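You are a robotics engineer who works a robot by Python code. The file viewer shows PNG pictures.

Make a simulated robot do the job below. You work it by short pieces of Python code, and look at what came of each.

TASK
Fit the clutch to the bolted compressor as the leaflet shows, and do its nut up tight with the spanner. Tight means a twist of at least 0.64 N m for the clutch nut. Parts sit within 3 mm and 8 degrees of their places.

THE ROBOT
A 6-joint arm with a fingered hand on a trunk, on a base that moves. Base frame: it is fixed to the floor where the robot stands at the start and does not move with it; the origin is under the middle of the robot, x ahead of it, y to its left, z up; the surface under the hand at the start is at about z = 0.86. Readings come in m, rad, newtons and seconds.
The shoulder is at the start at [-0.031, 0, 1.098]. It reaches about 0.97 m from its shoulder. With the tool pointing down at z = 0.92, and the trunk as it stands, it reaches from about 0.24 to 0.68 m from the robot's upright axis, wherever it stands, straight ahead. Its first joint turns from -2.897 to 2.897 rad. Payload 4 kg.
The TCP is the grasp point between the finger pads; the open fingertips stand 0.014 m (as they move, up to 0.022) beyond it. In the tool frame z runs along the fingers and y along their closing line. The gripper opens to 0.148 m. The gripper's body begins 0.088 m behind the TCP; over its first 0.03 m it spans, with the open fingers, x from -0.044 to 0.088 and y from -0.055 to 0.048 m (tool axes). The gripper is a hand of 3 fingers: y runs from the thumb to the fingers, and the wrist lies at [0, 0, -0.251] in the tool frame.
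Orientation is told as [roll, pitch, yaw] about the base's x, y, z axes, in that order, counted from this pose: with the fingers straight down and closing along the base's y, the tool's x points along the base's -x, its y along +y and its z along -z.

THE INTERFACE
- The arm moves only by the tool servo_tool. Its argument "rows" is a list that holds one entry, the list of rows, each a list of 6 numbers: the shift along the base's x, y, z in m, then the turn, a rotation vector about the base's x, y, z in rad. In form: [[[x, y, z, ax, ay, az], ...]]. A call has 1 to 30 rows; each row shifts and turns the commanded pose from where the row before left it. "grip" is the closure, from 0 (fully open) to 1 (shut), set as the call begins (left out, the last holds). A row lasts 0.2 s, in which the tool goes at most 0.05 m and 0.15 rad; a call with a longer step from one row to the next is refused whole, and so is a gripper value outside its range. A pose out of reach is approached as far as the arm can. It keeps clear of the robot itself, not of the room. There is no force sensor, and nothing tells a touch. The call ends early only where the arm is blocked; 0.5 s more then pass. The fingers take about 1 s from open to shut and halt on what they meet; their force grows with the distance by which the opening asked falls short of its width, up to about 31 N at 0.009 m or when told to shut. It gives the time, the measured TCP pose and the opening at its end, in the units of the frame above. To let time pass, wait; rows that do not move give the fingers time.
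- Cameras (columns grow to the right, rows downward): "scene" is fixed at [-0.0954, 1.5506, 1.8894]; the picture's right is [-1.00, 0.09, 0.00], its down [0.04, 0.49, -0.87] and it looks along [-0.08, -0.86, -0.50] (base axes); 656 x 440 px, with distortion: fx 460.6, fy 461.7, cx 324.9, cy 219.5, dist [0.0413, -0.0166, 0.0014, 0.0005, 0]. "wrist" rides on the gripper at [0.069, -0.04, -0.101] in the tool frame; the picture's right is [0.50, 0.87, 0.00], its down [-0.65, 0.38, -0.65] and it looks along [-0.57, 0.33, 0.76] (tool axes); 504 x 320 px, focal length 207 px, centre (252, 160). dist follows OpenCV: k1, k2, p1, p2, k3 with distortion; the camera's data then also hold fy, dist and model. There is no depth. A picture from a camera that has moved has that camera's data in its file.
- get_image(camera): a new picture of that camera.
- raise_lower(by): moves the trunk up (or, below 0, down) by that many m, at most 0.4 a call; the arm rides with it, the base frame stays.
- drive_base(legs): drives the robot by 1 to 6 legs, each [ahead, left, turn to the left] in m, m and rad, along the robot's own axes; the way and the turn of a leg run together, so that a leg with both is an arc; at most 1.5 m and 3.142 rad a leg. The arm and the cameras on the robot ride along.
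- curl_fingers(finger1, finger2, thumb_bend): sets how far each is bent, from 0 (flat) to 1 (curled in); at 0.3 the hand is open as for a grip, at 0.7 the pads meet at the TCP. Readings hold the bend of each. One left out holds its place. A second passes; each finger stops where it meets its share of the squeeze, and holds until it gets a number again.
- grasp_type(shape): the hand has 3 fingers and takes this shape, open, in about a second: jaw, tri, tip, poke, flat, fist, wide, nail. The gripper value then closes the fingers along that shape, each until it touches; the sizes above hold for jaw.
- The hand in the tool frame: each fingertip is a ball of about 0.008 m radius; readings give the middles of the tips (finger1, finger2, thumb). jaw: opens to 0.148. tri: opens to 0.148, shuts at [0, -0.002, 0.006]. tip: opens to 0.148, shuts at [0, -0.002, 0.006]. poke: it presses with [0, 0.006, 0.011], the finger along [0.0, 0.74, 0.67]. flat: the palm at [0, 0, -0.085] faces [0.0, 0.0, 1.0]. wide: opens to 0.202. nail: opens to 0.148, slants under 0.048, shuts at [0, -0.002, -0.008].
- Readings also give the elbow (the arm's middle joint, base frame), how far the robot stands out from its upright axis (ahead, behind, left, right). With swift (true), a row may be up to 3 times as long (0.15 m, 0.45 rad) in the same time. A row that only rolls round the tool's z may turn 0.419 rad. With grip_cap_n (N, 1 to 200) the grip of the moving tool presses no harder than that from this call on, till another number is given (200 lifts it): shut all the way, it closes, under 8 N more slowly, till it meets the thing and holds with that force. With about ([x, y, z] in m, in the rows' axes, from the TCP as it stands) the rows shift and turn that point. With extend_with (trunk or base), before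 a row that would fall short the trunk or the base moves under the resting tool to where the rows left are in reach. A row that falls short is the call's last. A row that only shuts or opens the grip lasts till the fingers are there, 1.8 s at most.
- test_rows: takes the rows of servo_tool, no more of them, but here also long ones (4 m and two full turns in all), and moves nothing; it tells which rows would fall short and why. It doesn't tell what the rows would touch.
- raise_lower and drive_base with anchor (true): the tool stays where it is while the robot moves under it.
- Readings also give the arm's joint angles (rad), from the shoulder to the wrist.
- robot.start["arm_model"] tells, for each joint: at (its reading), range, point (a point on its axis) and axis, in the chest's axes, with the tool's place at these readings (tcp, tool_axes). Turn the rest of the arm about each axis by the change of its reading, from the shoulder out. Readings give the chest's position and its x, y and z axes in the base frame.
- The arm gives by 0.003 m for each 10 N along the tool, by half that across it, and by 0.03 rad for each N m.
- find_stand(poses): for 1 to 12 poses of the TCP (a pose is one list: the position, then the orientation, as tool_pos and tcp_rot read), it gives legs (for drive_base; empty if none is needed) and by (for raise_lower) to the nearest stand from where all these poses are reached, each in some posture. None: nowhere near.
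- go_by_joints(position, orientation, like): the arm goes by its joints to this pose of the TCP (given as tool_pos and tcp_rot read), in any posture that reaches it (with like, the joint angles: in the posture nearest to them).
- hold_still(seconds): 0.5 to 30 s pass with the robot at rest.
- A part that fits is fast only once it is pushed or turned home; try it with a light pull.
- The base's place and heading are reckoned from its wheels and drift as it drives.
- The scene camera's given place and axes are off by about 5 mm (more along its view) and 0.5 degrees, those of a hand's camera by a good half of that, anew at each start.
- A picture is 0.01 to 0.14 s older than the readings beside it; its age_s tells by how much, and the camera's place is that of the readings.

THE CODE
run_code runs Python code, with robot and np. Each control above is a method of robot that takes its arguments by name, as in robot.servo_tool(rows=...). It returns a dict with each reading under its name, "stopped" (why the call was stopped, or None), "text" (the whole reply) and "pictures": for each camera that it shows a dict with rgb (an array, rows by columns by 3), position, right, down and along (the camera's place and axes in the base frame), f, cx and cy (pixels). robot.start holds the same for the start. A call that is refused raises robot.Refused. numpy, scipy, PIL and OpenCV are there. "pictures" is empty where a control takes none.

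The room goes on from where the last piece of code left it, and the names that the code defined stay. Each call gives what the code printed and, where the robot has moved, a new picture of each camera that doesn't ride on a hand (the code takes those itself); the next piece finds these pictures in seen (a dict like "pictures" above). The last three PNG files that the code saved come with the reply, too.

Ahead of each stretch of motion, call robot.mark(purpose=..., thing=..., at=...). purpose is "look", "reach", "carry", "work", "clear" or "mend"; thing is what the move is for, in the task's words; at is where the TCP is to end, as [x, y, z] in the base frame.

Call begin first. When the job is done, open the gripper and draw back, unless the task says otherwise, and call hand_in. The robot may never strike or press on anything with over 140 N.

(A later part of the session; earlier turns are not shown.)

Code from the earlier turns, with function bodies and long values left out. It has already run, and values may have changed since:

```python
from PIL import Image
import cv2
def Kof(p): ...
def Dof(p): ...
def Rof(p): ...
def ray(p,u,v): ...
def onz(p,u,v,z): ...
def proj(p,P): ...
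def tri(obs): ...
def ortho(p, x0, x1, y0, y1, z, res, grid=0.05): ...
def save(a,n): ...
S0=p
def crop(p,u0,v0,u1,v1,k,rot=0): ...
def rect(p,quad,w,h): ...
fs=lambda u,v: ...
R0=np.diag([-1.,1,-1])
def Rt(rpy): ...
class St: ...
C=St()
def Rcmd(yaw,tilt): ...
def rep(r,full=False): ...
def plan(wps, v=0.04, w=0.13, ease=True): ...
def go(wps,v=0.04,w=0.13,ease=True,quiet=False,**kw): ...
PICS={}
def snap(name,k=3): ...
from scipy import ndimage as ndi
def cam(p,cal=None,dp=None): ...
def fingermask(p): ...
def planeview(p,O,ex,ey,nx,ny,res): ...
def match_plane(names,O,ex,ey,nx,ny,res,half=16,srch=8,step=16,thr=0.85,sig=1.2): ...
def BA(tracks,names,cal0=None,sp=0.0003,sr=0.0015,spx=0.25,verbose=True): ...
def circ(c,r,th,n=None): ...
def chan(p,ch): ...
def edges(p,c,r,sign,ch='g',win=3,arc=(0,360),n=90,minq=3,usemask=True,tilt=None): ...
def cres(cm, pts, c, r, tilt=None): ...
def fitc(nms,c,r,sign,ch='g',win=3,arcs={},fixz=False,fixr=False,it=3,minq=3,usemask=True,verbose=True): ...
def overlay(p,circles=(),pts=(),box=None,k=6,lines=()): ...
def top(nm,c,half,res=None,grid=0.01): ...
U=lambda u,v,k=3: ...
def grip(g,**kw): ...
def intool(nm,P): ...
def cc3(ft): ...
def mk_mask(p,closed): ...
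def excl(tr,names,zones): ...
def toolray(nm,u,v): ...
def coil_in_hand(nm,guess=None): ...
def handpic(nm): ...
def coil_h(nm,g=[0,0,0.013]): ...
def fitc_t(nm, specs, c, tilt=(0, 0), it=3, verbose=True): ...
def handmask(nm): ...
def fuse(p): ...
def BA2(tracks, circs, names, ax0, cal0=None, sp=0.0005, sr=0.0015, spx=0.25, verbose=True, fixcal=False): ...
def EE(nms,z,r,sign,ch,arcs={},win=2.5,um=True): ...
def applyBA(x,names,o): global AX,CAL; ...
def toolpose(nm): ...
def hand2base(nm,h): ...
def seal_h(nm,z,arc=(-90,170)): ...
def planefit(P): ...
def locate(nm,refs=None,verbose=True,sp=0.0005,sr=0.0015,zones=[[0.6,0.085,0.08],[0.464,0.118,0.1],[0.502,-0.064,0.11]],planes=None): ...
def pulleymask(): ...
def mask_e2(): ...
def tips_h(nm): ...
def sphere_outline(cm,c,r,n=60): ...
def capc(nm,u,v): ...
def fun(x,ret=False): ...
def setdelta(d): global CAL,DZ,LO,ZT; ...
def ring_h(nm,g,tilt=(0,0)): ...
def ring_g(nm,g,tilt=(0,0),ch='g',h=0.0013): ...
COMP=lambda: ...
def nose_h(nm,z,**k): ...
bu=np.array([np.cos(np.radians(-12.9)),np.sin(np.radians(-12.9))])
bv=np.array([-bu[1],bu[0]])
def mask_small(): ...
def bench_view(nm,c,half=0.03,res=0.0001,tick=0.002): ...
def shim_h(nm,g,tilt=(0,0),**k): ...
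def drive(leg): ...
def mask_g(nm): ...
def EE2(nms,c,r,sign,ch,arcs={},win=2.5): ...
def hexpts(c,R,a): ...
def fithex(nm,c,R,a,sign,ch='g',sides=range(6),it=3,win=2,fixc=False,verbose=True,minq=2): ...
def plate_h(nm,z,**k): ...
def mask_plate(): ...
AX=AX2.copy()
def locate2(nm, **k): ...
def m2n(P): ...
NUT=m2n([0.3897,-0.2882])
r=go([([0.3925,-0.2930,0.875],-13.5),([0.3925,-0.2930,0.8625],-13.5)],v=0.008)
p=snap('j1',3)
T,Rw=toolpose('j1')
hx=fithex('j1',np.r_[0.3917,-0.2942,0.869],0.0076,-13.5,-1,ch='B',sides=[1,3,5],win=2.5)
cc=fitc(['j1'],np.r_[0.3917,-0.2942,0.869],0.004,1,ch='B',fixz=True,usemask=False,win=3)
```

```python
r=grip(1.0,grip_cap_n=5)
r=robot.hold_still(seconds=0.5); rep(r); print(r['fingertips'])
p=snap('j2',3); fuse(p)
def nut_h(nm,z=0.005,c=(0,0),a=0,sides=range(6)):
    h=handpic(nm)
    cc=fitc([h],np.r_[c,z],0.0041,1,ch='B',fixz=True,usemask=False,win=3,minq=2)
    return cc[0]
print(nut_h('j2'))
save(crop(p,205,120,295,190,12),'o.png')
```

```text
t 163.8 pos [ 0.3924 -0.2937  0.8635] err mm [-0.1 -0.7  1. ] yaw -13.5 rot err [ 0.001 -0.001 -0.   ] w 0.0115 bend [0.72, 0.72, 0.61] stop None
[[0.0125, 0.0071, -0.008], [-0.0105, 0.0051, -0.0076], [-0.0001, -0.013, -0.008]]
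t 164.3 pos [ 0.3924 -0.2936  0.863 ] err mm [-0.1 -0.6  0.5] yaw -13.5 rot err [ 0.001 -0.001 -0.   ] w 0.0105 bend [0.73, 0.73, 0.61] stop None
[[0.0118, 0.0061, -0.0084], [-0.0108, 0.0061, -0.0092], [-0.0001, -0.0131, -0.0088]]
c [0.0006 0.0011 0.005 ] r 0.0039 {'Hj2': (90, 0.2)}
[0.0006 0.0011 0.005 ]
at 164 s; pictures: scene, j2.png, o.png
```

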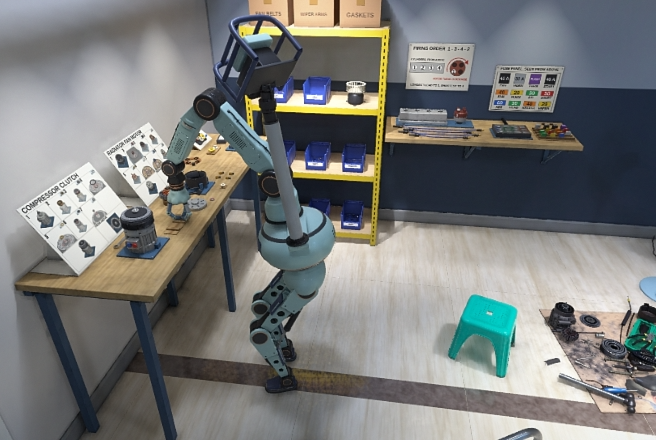

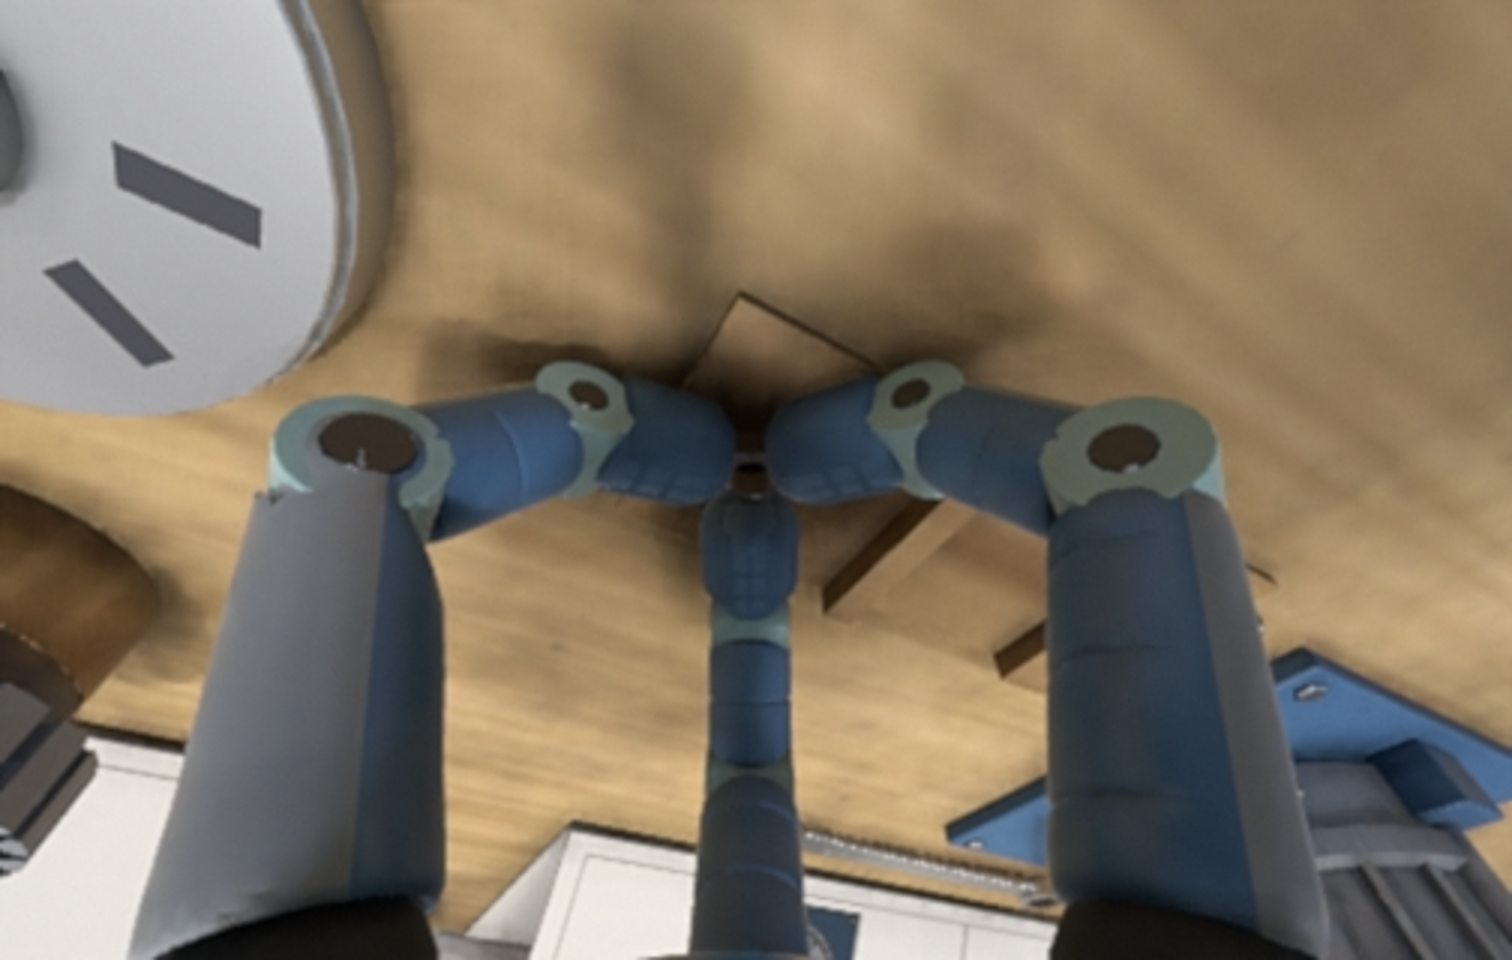

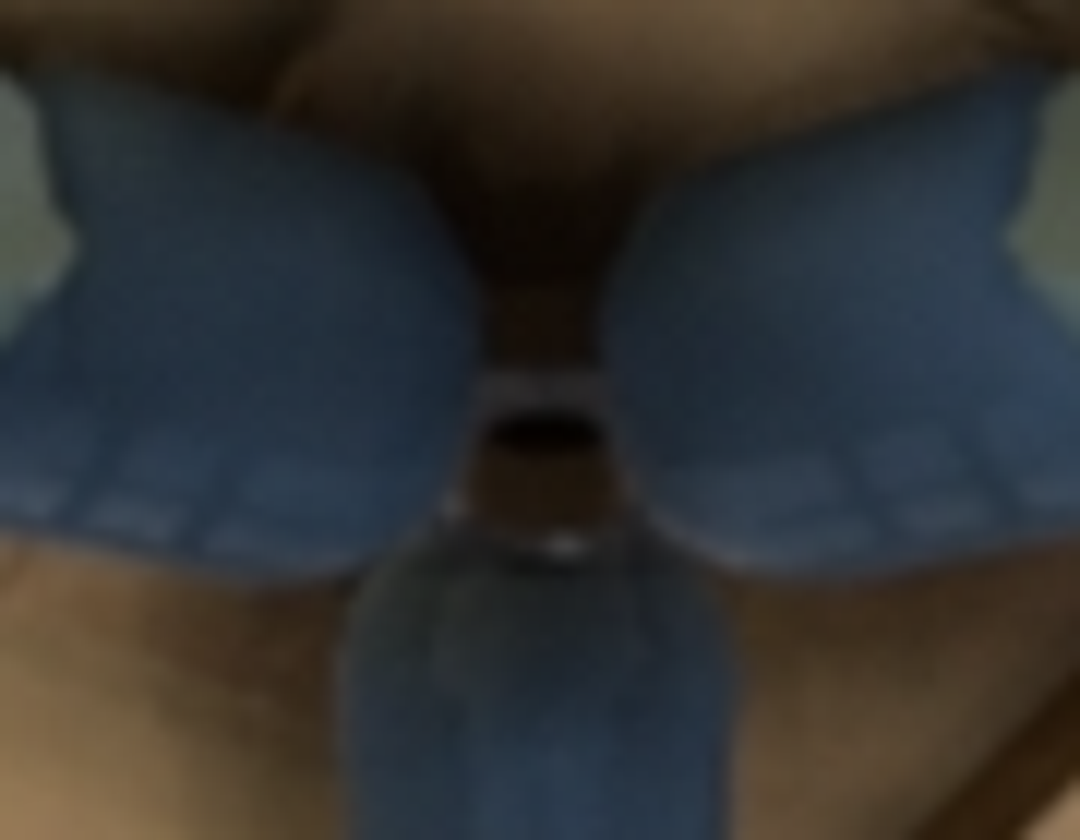

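```python
robot.mark(purpose='carry',thing='clutch nut',at=[AX[0],AX[1],1.044])
r=go([([0.3925,-0.2930,0.880],-13.5)],v=0.006)
p=snap('j3',3); fuse(p); print(r['fingertips'])
def brt(a,g=0.6): return (255*(a/255.)**g).astype(np.uint8)
save(np.hstack([brt(crop(PICS[n],228,130,273,180,16)) for n in('j2','j3')]),'o.png')
```

```text
t 165.6 pos [ 0.3916 -0.293   0.8805] err mm [-0.9  0.   0.5] yaw -13.5 rot err [ 0.001 -0.001 -0.   ] w 0.0107 bend [0.73, 0.73, 0.61] stop None
[[0.0118, 0.0061, -0.0084], [-0.01, 0.0058, -0.0087], [-0.0001, -0.0131, -0.0088]]
at 166 s; pictures: scene, j3.png, o.png
```

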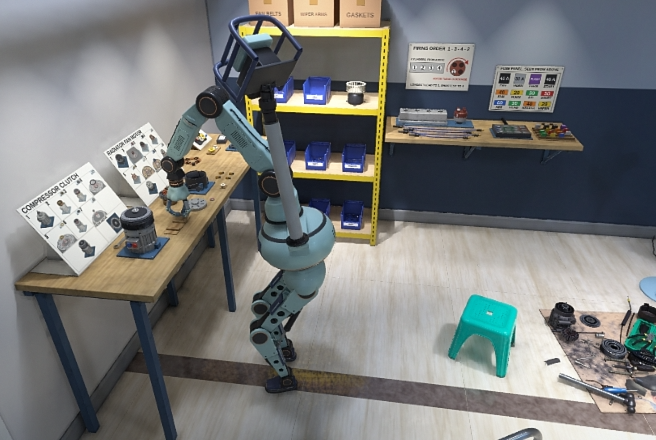

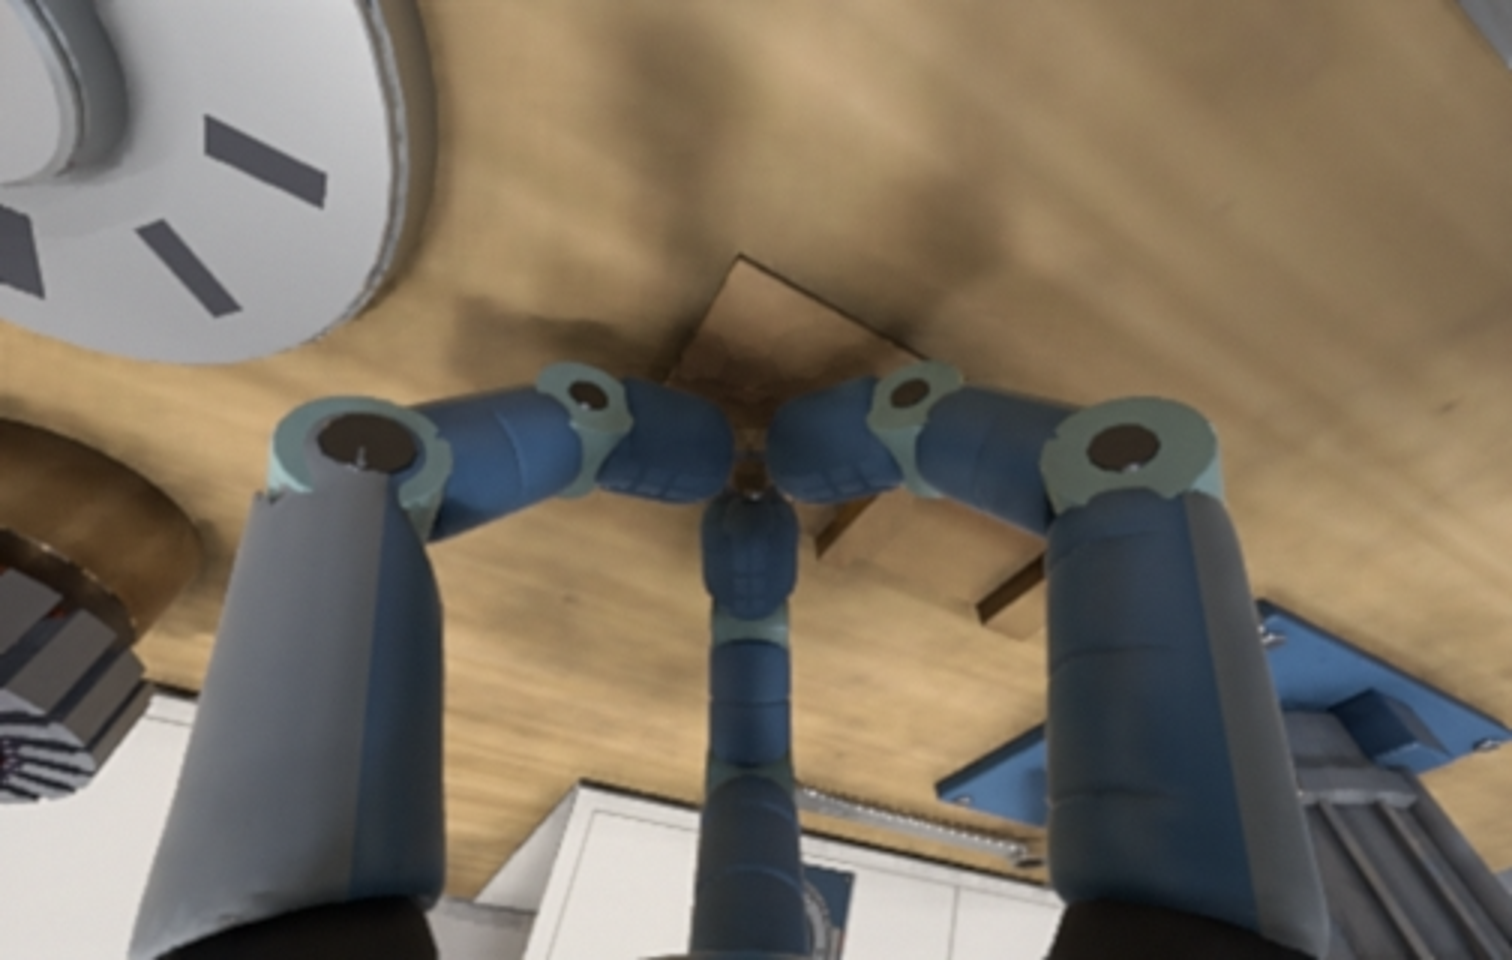

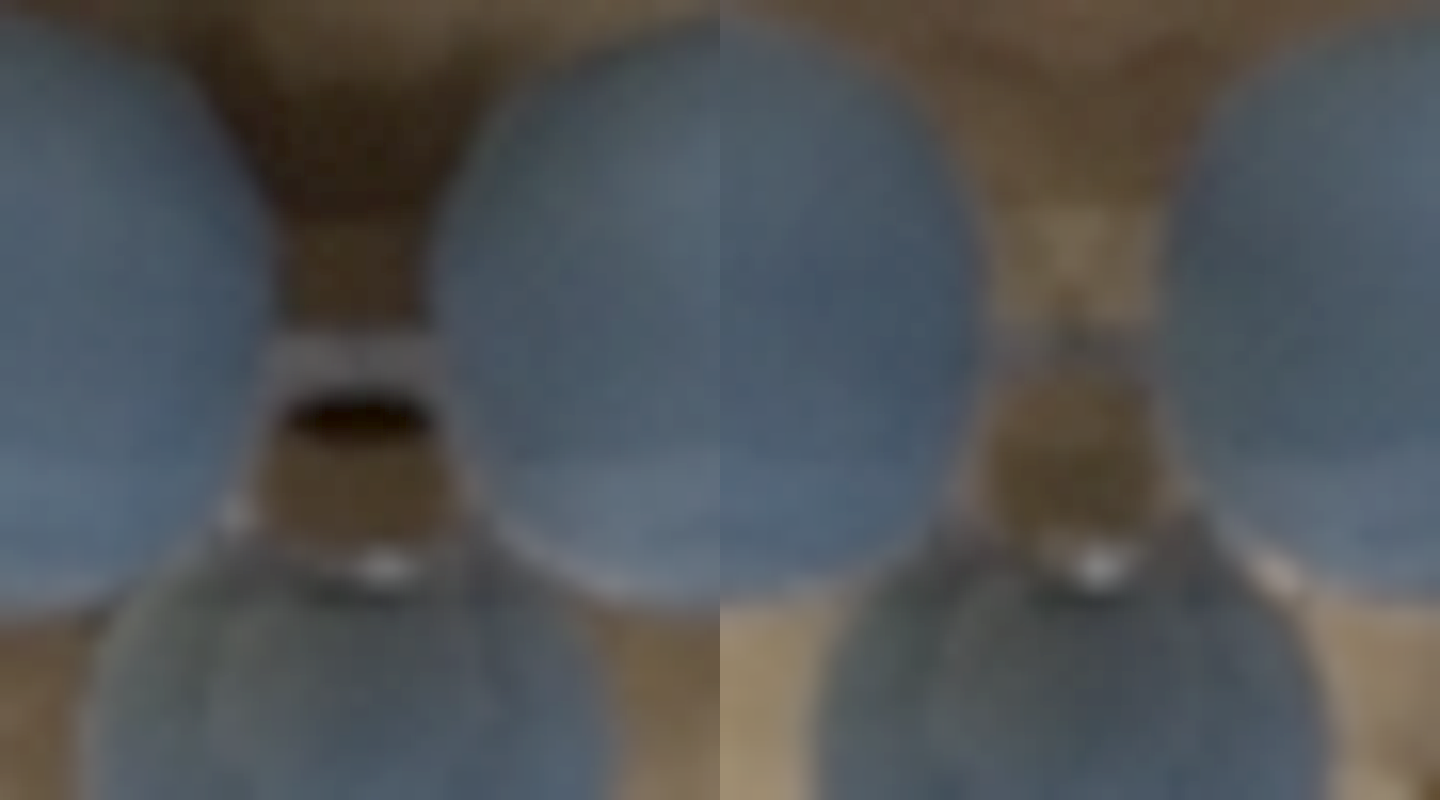

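```python
r=go([([0.400,-0.275,0.95],5),([0.425,-0.225,1.025],35),([0.47,-0.14,1.062],65),([0.5055,-0.0712,1.060],80),([0.5055,-0.0712,1.053],80)],v=0.028,w=0.12)
p=snap('k0',3); fuse(p); print(r['fingertips'], r["joints allow a turn about the tool's z of"])
save(brt(crop(p,222,115,282,185,14)),'o.png')
```

```text
t 169.2 pos [ 0.5042 -0.0719  1.0534] err mm [-1.3 -0.7  0.4] yaw 80.0 rot err [-0.001  0.    -0.   ] w 0.0 bend [0.74, 0.75, 0.64] stop None
[[0.0065, 0.0037, -0.0081], [-0.0044, 0.0038, -0.0076], [0.0002, -0.0077, -0.0082]] [5.76, -0.175]
at 169 s; pictures: scene, k0.png, o.png
```

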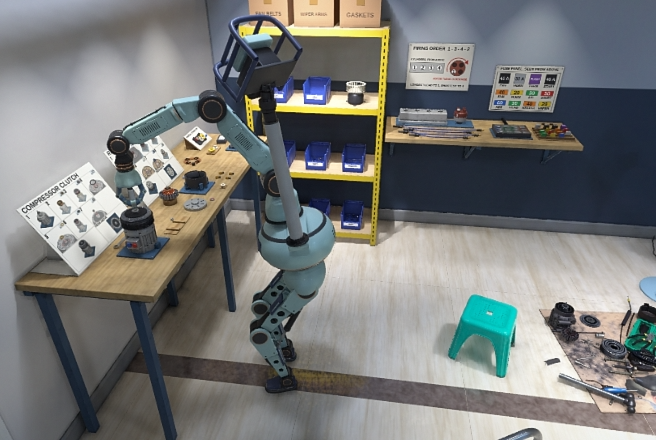

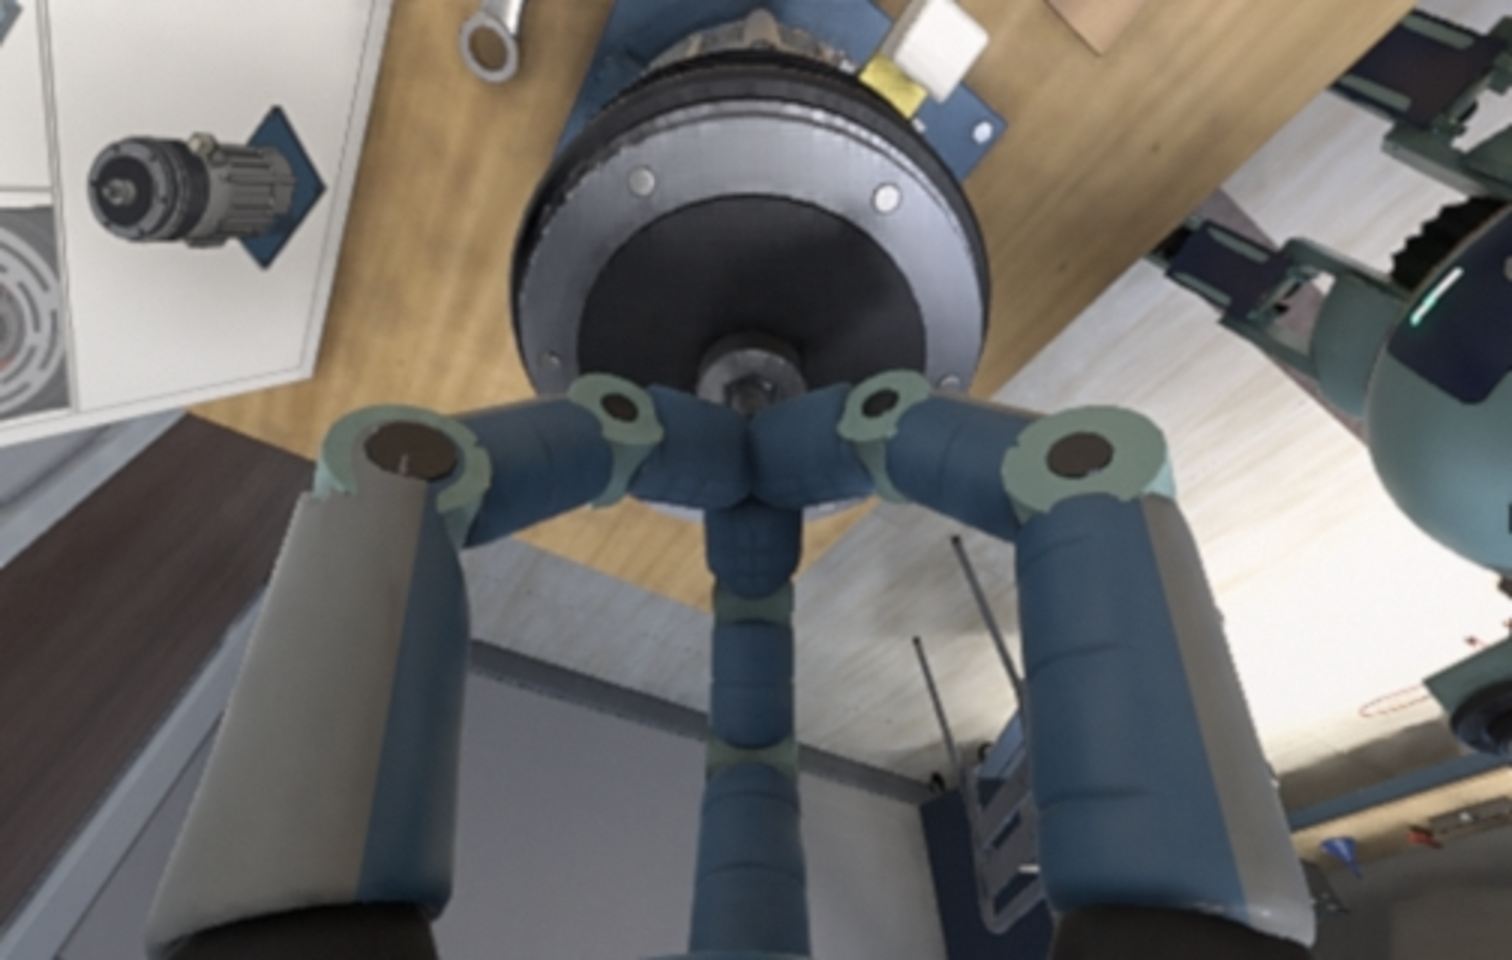

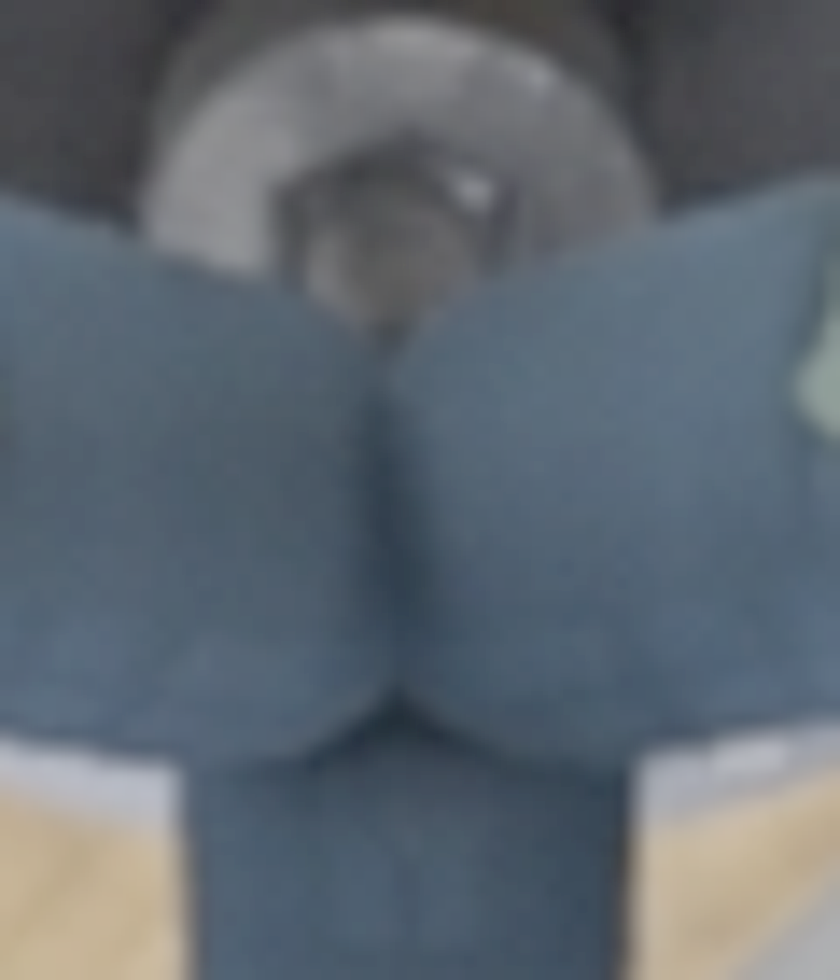

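```python
def savg(n=6):
    L=[robot.get_image(camera='scene')['pictures']['scene'] for _ in range(n)]
    q=dict(L[0]); q['rgb']=np.mean([l['rgb'] for l in L],0).round().astype(np.uint8); return q
S1=savg()
a=np.array(Image.fromarray(S1['rgb']).crop((100,170,240,290)).resize((1400,1200),Image.BICUBIC)); save(a,'o.png')
d=np.abs(S1['rgb'].astype(int)-S0['rgb'].astype(int)).max(2)
save(np.array(Image.fromarray(np.clip(d*4,0,255).astype(np.uint8)).resize((1312,880),Image.BICUBIC)),'o2.png')
```

```text
at 169 s; pictures: o.png, o2.png
```

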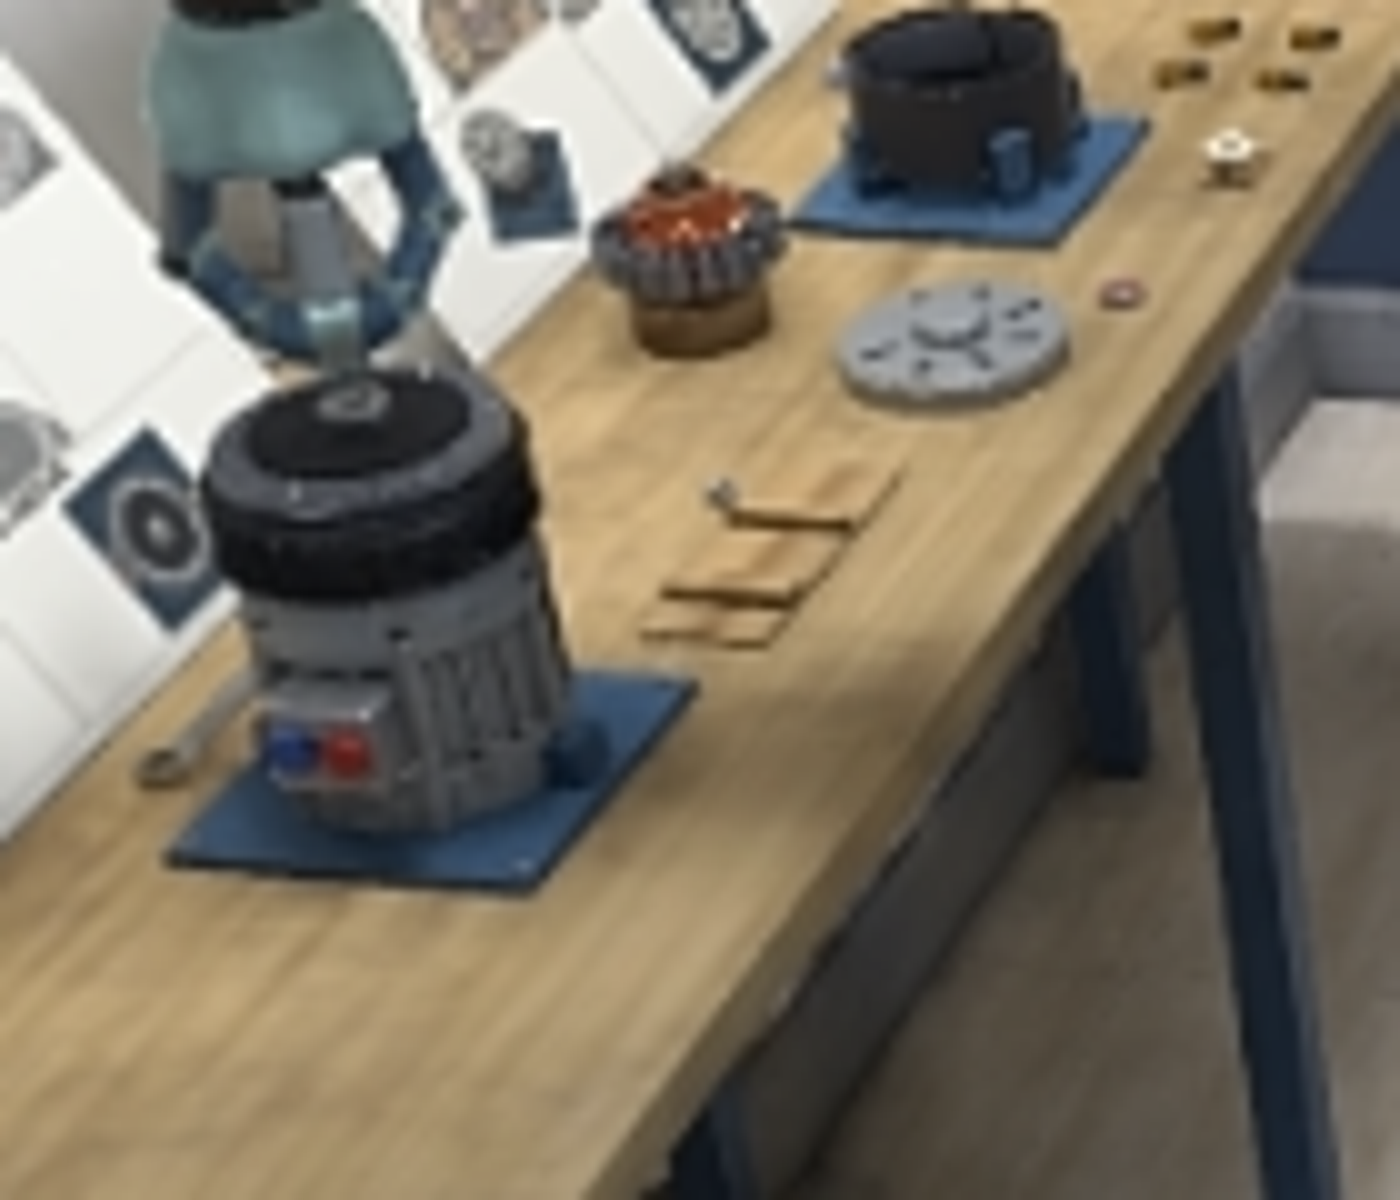

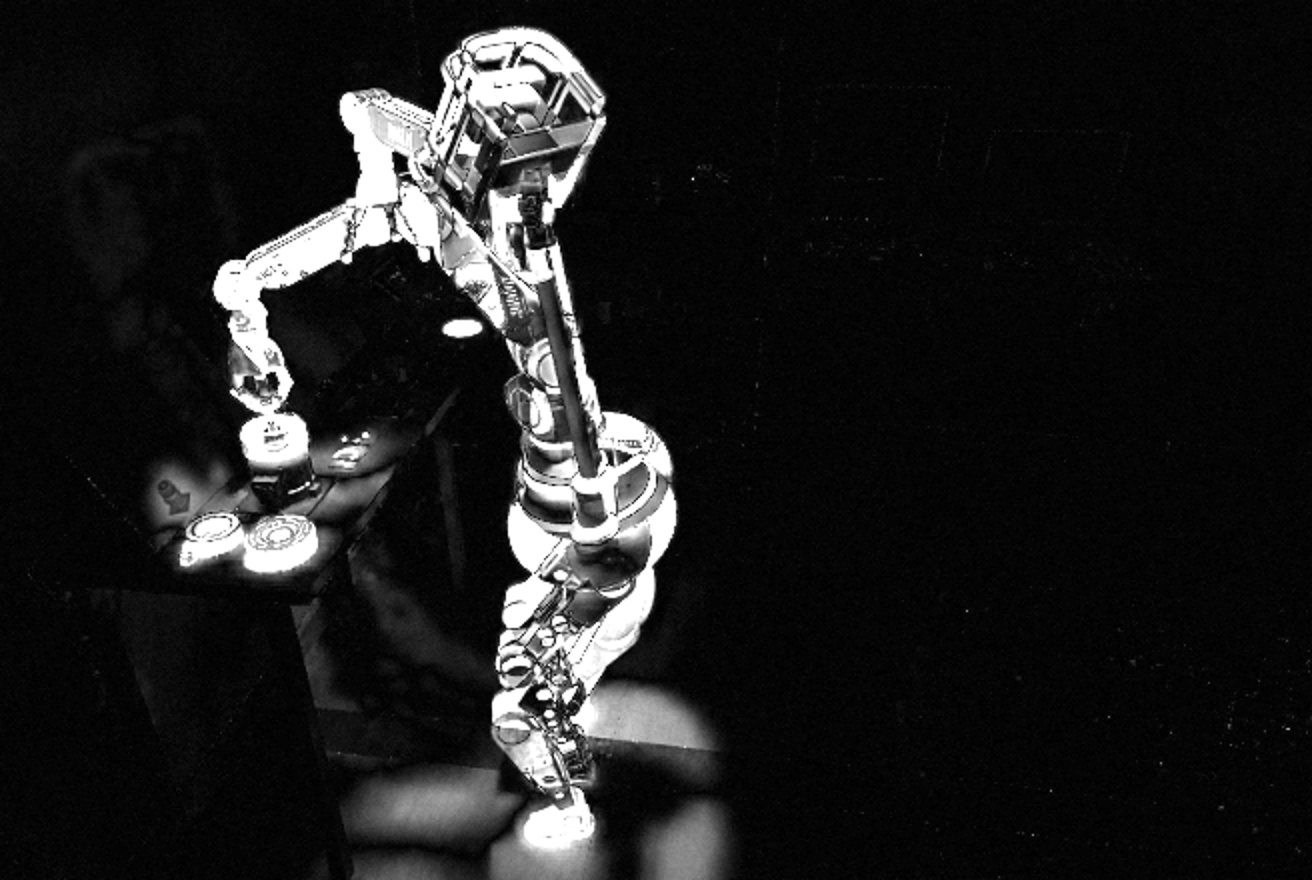

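```python
def blob(img,u,v,h=4):
    a=img[v-h:v+h+1,u-h:u+h+1].astype(float); y=a[...,0]-a[...,2]; w=np.clip(np.median(y)-y-12,0,None); yy,xx=np.mgrid[-h:h+1,-h:h+1]
    return u+(w*xx).sum()/w.sum(), v+(w*yy).sum()/w.sum()
b0=blob(S0['rgb'],182,217); b1=blob(S1['rgb'],172,219); print(b0,b1)
P0=onz(S1,*b0,0.8655); P1=onz(S1,*b1,0.863); print(P0,P1)
N2=NUT+(P1-P0)[:2]; print(N2, 'uv from old', (N2-NUT)@bu,(N2-NUT)@bv)
# nut height from the earlier oblique pictures
for n in ('e5','e4','e7','g2'):
    hx=fithex(n,np.array([0.3896,-0.2881,0.869]) if n in('g2','e5') else np.array([0.3892,-0.2865,0.869]),0.0074,-14,-1,ch='B',verbose=False)
    cm=cam(PICS[n]); g=ndi.gaussian_filter(chan(PICS[n],'g'),0.4); out=[]
    for a in (76,136):
        e=np.array([np.cos(np.radians(a)),np.sin(np.radians(a)),0]); t_=np.array([-e[1],e[0],0]); zs=np.arange(0.003,0.012,0.0001)
        prof=np.mean([ndi.map_coordinates(g,proj(cm,hx[0]+0.0065*e+s*t_-zs[:,None]*[0,0,1])[:,::-1].T,order=3) for s in(-.002,0,.002)],0)
        out.append(round(zs[np.gradient(prof).argmax()]*1000,1))
    print(n,out)
save(np.hstack([np.array(Image.fromarray(S['rgb']).crop((160,205,195,235)).resize((700,600),Image.BICUBIC)) for S in(S0,S1)]),'o.png')
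```

```text
(np.float64(182.3956043956044), np.float64(216.87912087912088)) (np.float64(171.7077922077922), np.float64(218.7922077922078))
[ 0.3871 -0.3112  0.8655] [ 0.4326 -0.3022  0.863 ]
[ 0.4374 -0.2859] uv from old 0.04228823606227537 0.01890161790363534
e5 [np.float64(5.8), np.float64(6.1)]
e4 [np.float64(5.7), np.float64(5.9)]
e7 [np.float64(5.7), np.float64(5.7)]
g2 [np.float64(5.6), np.float64(5.5)]
at 169 s; pictures: o.png
```

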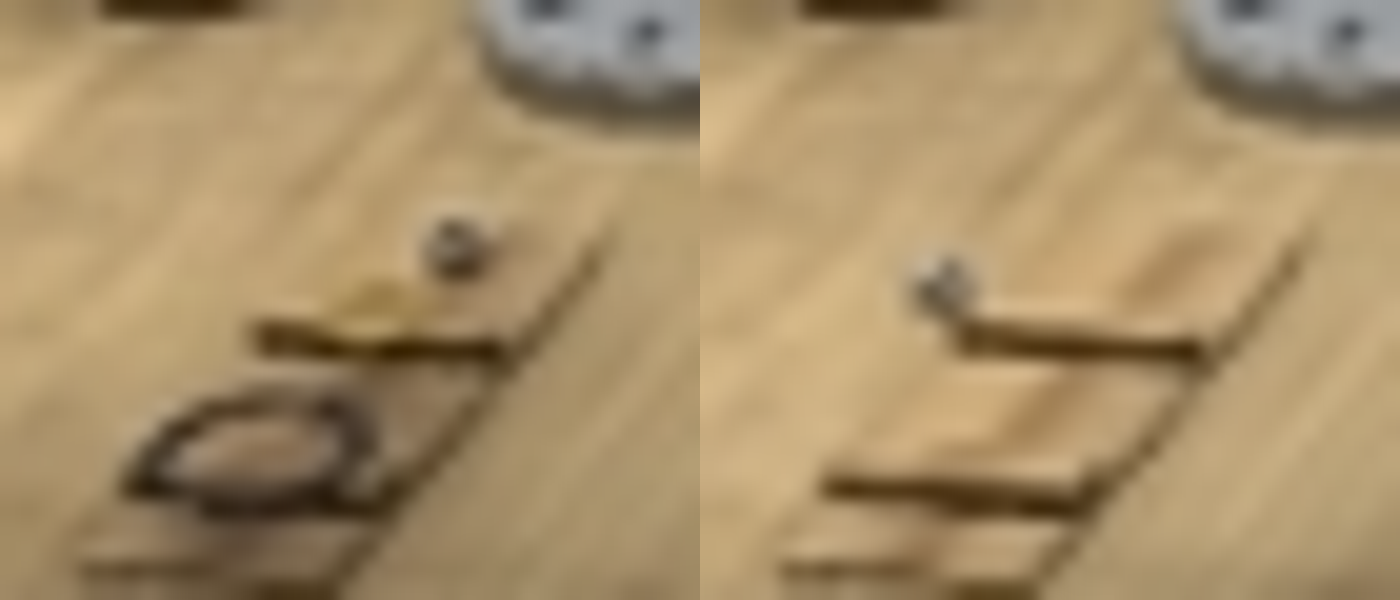

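```python
robot.mark(purpose='mend',thing='clutch nut',at=[N2[0],N2[1],0.865])
r=go([([0.495,-0.10,1.062],74),([0.465,-0.19,1.04],55),([0.444,-0.265,0.96],36),([N2[0],N2[1],0.905],27)],v=0.045,grip=0.80)
p=snap('l0',3); fuse(p); print(r['fingertips'])
save(bench_view('l0',np.r_[N2,0.865],half=0.04,res=0.0001),'o.png')
```

```text
t 171.3 pos [ 0.4361 -0.2865  0.9067] err mm [-1.3 -0.6  1.7] yaw 27.0 rot err [ 0.006  0.004 -0.002] w 0.0289 bend [0.67, 0.67, 0.55] stop None
[[0.0188, 0.0107, -0.0075], [-0.0196, 0.0108, -0.0081], [-0.0007, -0.0223, -0.0083]]
at 171 s; pictures: scene, l0.png, o.png
```

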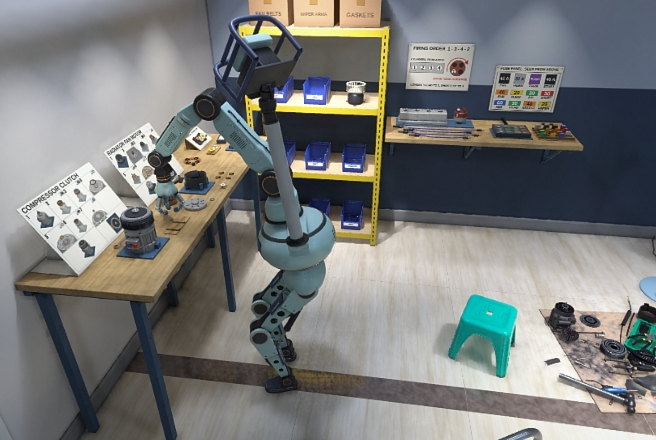

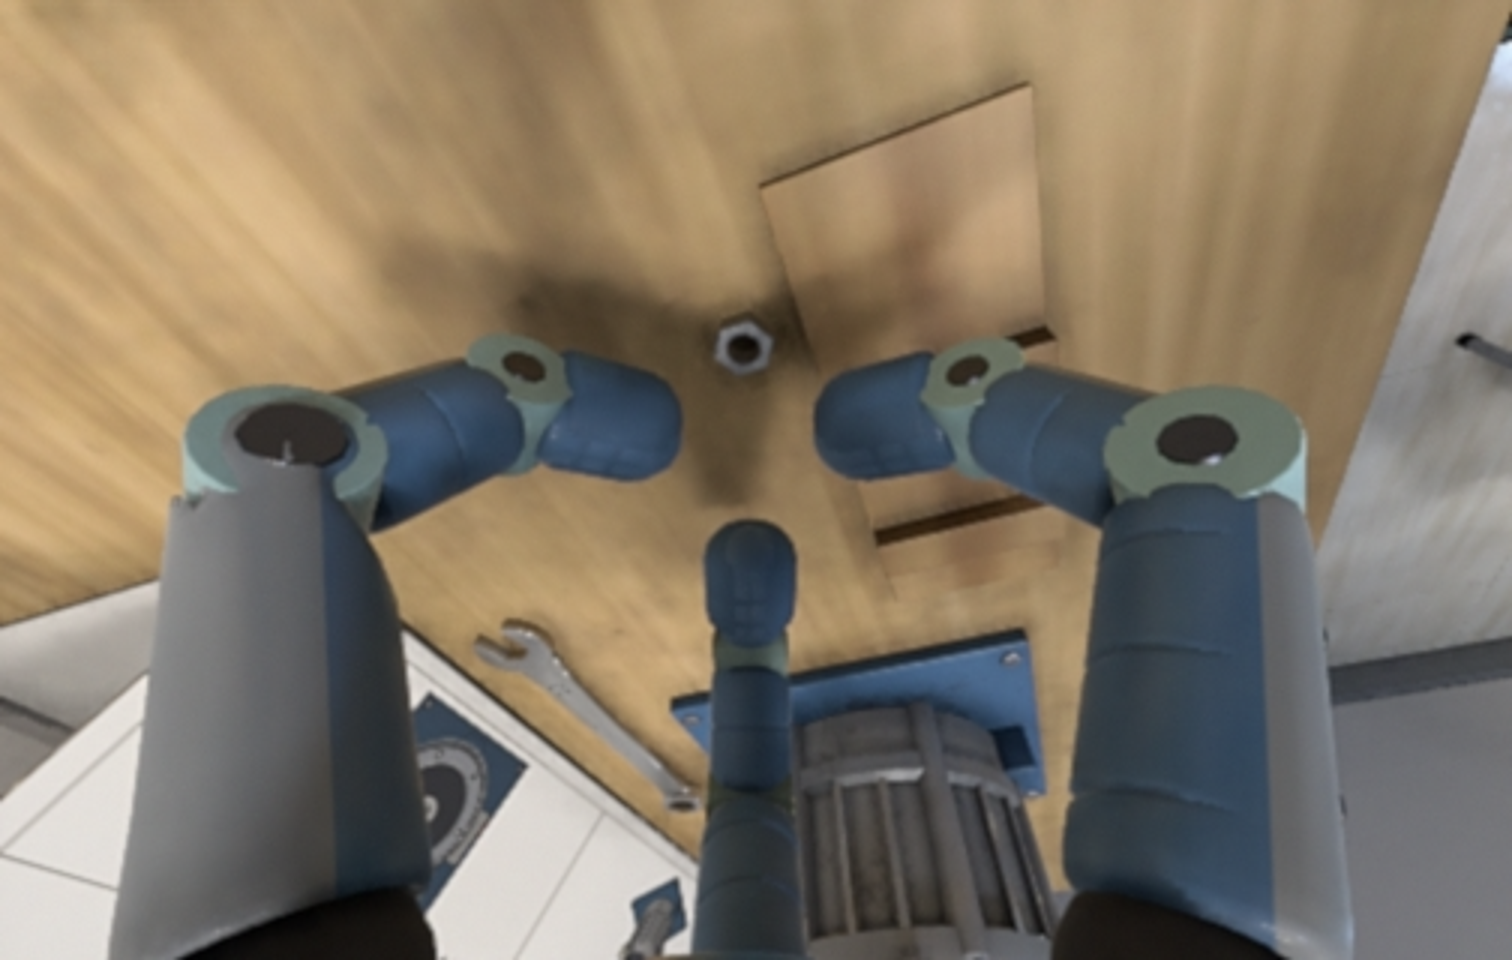

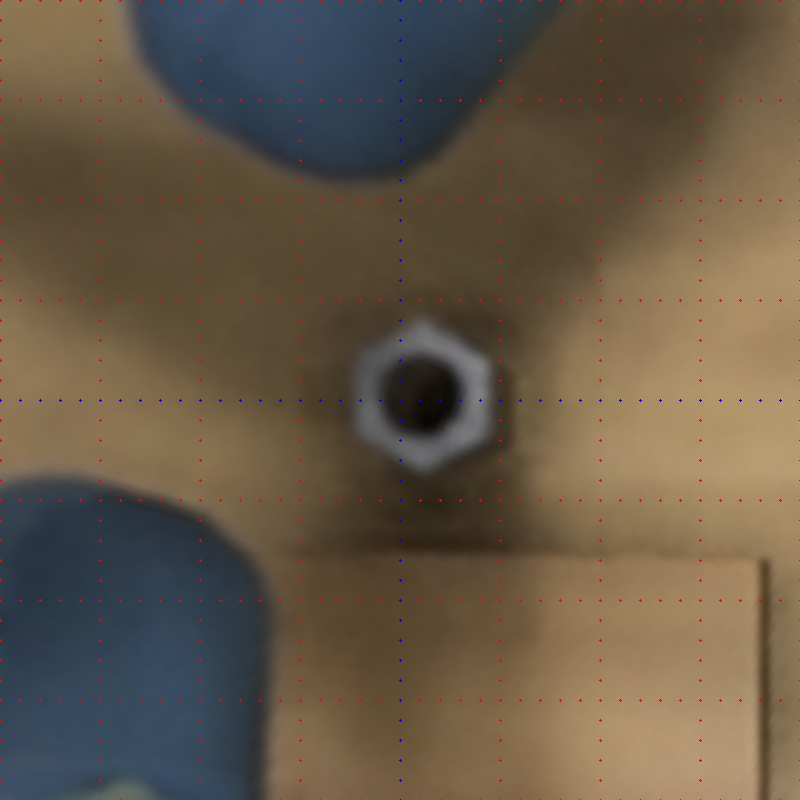

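```python
print(C.last["joints allow a turn about the tool's z of"])
m=np.zeros((320,504),np.uint8)
cv2.fillPoly(m,[np.array([[30,320],[55,128],[150,108],[185,106],[230,120],[230,162],[128,182],[148,320]]),np.array([[226,320],[231,170],[270,170],[272,320]]),np.array([[347,320],[358,178],[322,163],[268,162],[268,118],[335,108],[440,130],[455,320]])],1)
for n in ('l0','j0'):
    PICS[n]['mask']=m>0
    try: print(locate2(n,sp=0.0008,sr=0.004)[0])
    except Exception as e: print(n,e)
hx=fithex('l0',np.r_[N2+0.0005*bu-0.0022*bv,0.8655],0.0076,-13,-1,ch='B'); N3=hx[0].copy()
B0=np.r_[m2n([0.3987,-0.249]),0.8715]; print(B0)
ims=[]
for n in ('l0','j0','j1','i0'):
    o=bench_view(n,B0,half=0.036,res=0.0001); cv2.putText(o,n,(5,20),0,0.7,(255,255,255),2); ims.append(o[:720,:720])
save(np.vstack([np.hstack(ims[:2]),np.hstack(ims[2:])]),'o.png')
```

```text
[5.236, -0.524]
l0 n 18 med 0.23 dp [ 1.34 -0.28 -0.31 -3.    0.25  3.6 ] sd [0.36 0.3  0.45 2.08 2.75 1.41] TCP [ 0.4351 -0.2797  0.9059] -cmd [ 0.92 -0.95  0.89]
[ 0.4383 -0.2868  0.9059]
j0 n 61 med 0.14 dp [ 1.29 -0.44  0.24 -2.7   2.02  4.01] sd [0.22 0.25 0.3  1.24 1.65 1.38] TCP [ 0.3889 -0.2893  0.8948] -cmd [ 0.14 -1.53 -0.21]
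[ 0.3921 -0.2964  0.8948]
l0 hex c [ 0.4384 -0.2889  0.8655] AF 13.16 mm corner dir -13.0 n 42 res 0.07
[ 0.4011 -0.2557  0.8715]
at 171 s; pictures: o.png
```

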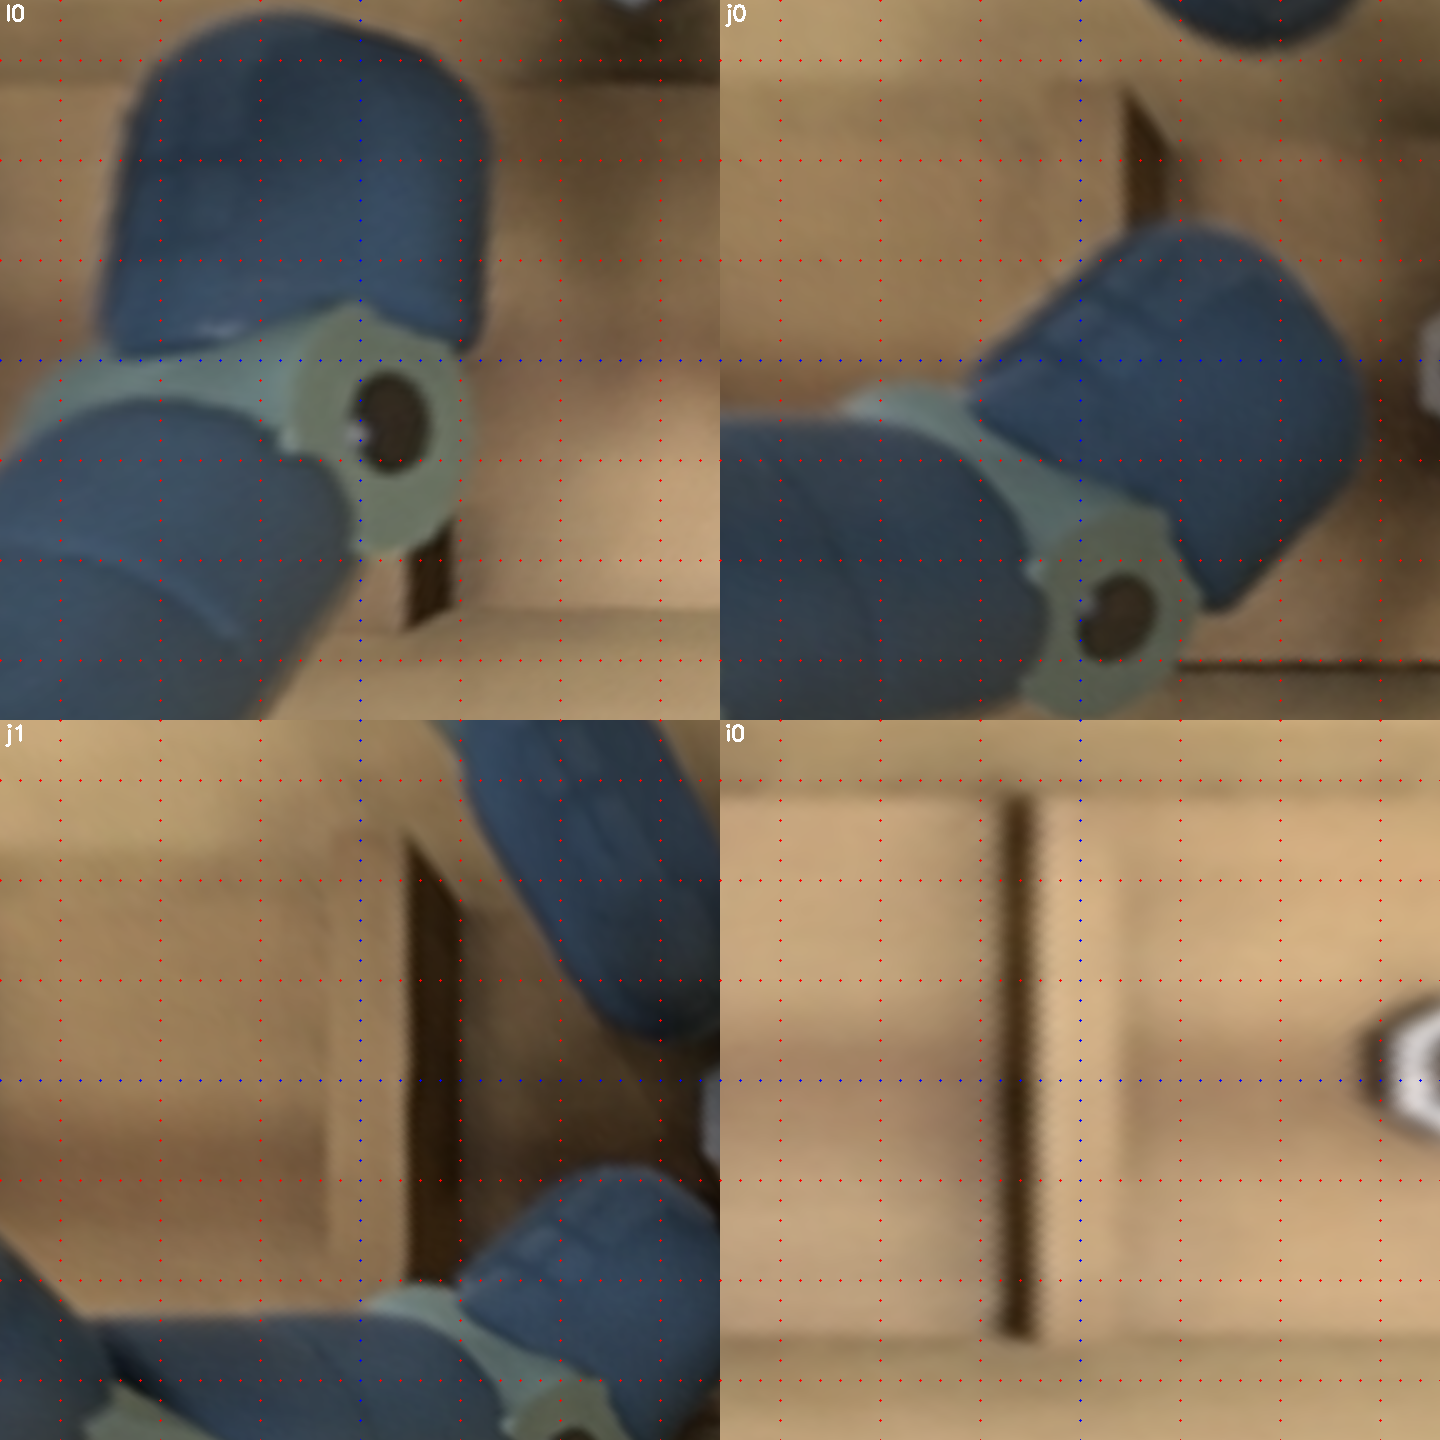

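```python
E=np.array([0.0006,-0.0012])   # measured minus commanded in this corner of the bench
d30=np.cos(np.radians(30))*bu+np.sin(np.radians(30))*bv
pA=N3[:2]+0.0025*d30-E; pB=N3[:2]+0.0080*d30-E
r=go([(np.r_[pA,0.882],47),(np.r_[pA,0.8655],47)],v=0.010,grip=0.86)
p=snap('l1',3); fuse(p); print(r['fingertips'])
def nutpos(nm,z,c):
    cc=fitc([nm],np.r_[c[:2],z],0.0041,1,ch='B',fixz=True,usemask=False,win=3.5,minq=2); T,Rw=toolpose(nm); dd=cc[0]-T
    print('nut-TCP u,v,z',np.round([dd[:2]@bu*1e3,dd[:2]@bv*1e3,dd[2]*1e3],1),'hand',np.round((Rw@R0).T@dd*1e3,1)); return cc[0]
nutpos('l1',0.866,N3)
save(brt(crop(p,205,120,295,190,12),0.8),'o.png')
```

```text
t 172.8 pos [ 0.4403 -0.2873  0.8667] err mm [ 0.1 -0.4  1.2] yaw 47.0 rot err [ 0.004  0.004 -0.002] w 0.02 bend [0.7, 0.7, 0.58] stop None
[[0.0145, 0.0089, -0.0077], [-0.016, 0.0097, -0.0075], [0.0001, -0.0179, -0.0086]]
c [ 0.4374 -0.2888  0.866 ] r 0.0041 {'l1': (90, 0.1)}
nut-TCP u,v,z [-3.2 -1.4 -0.7] hand [-2.8  2.  -0.7]
at 173 s; pictures: scene, l1.png, o.png
```

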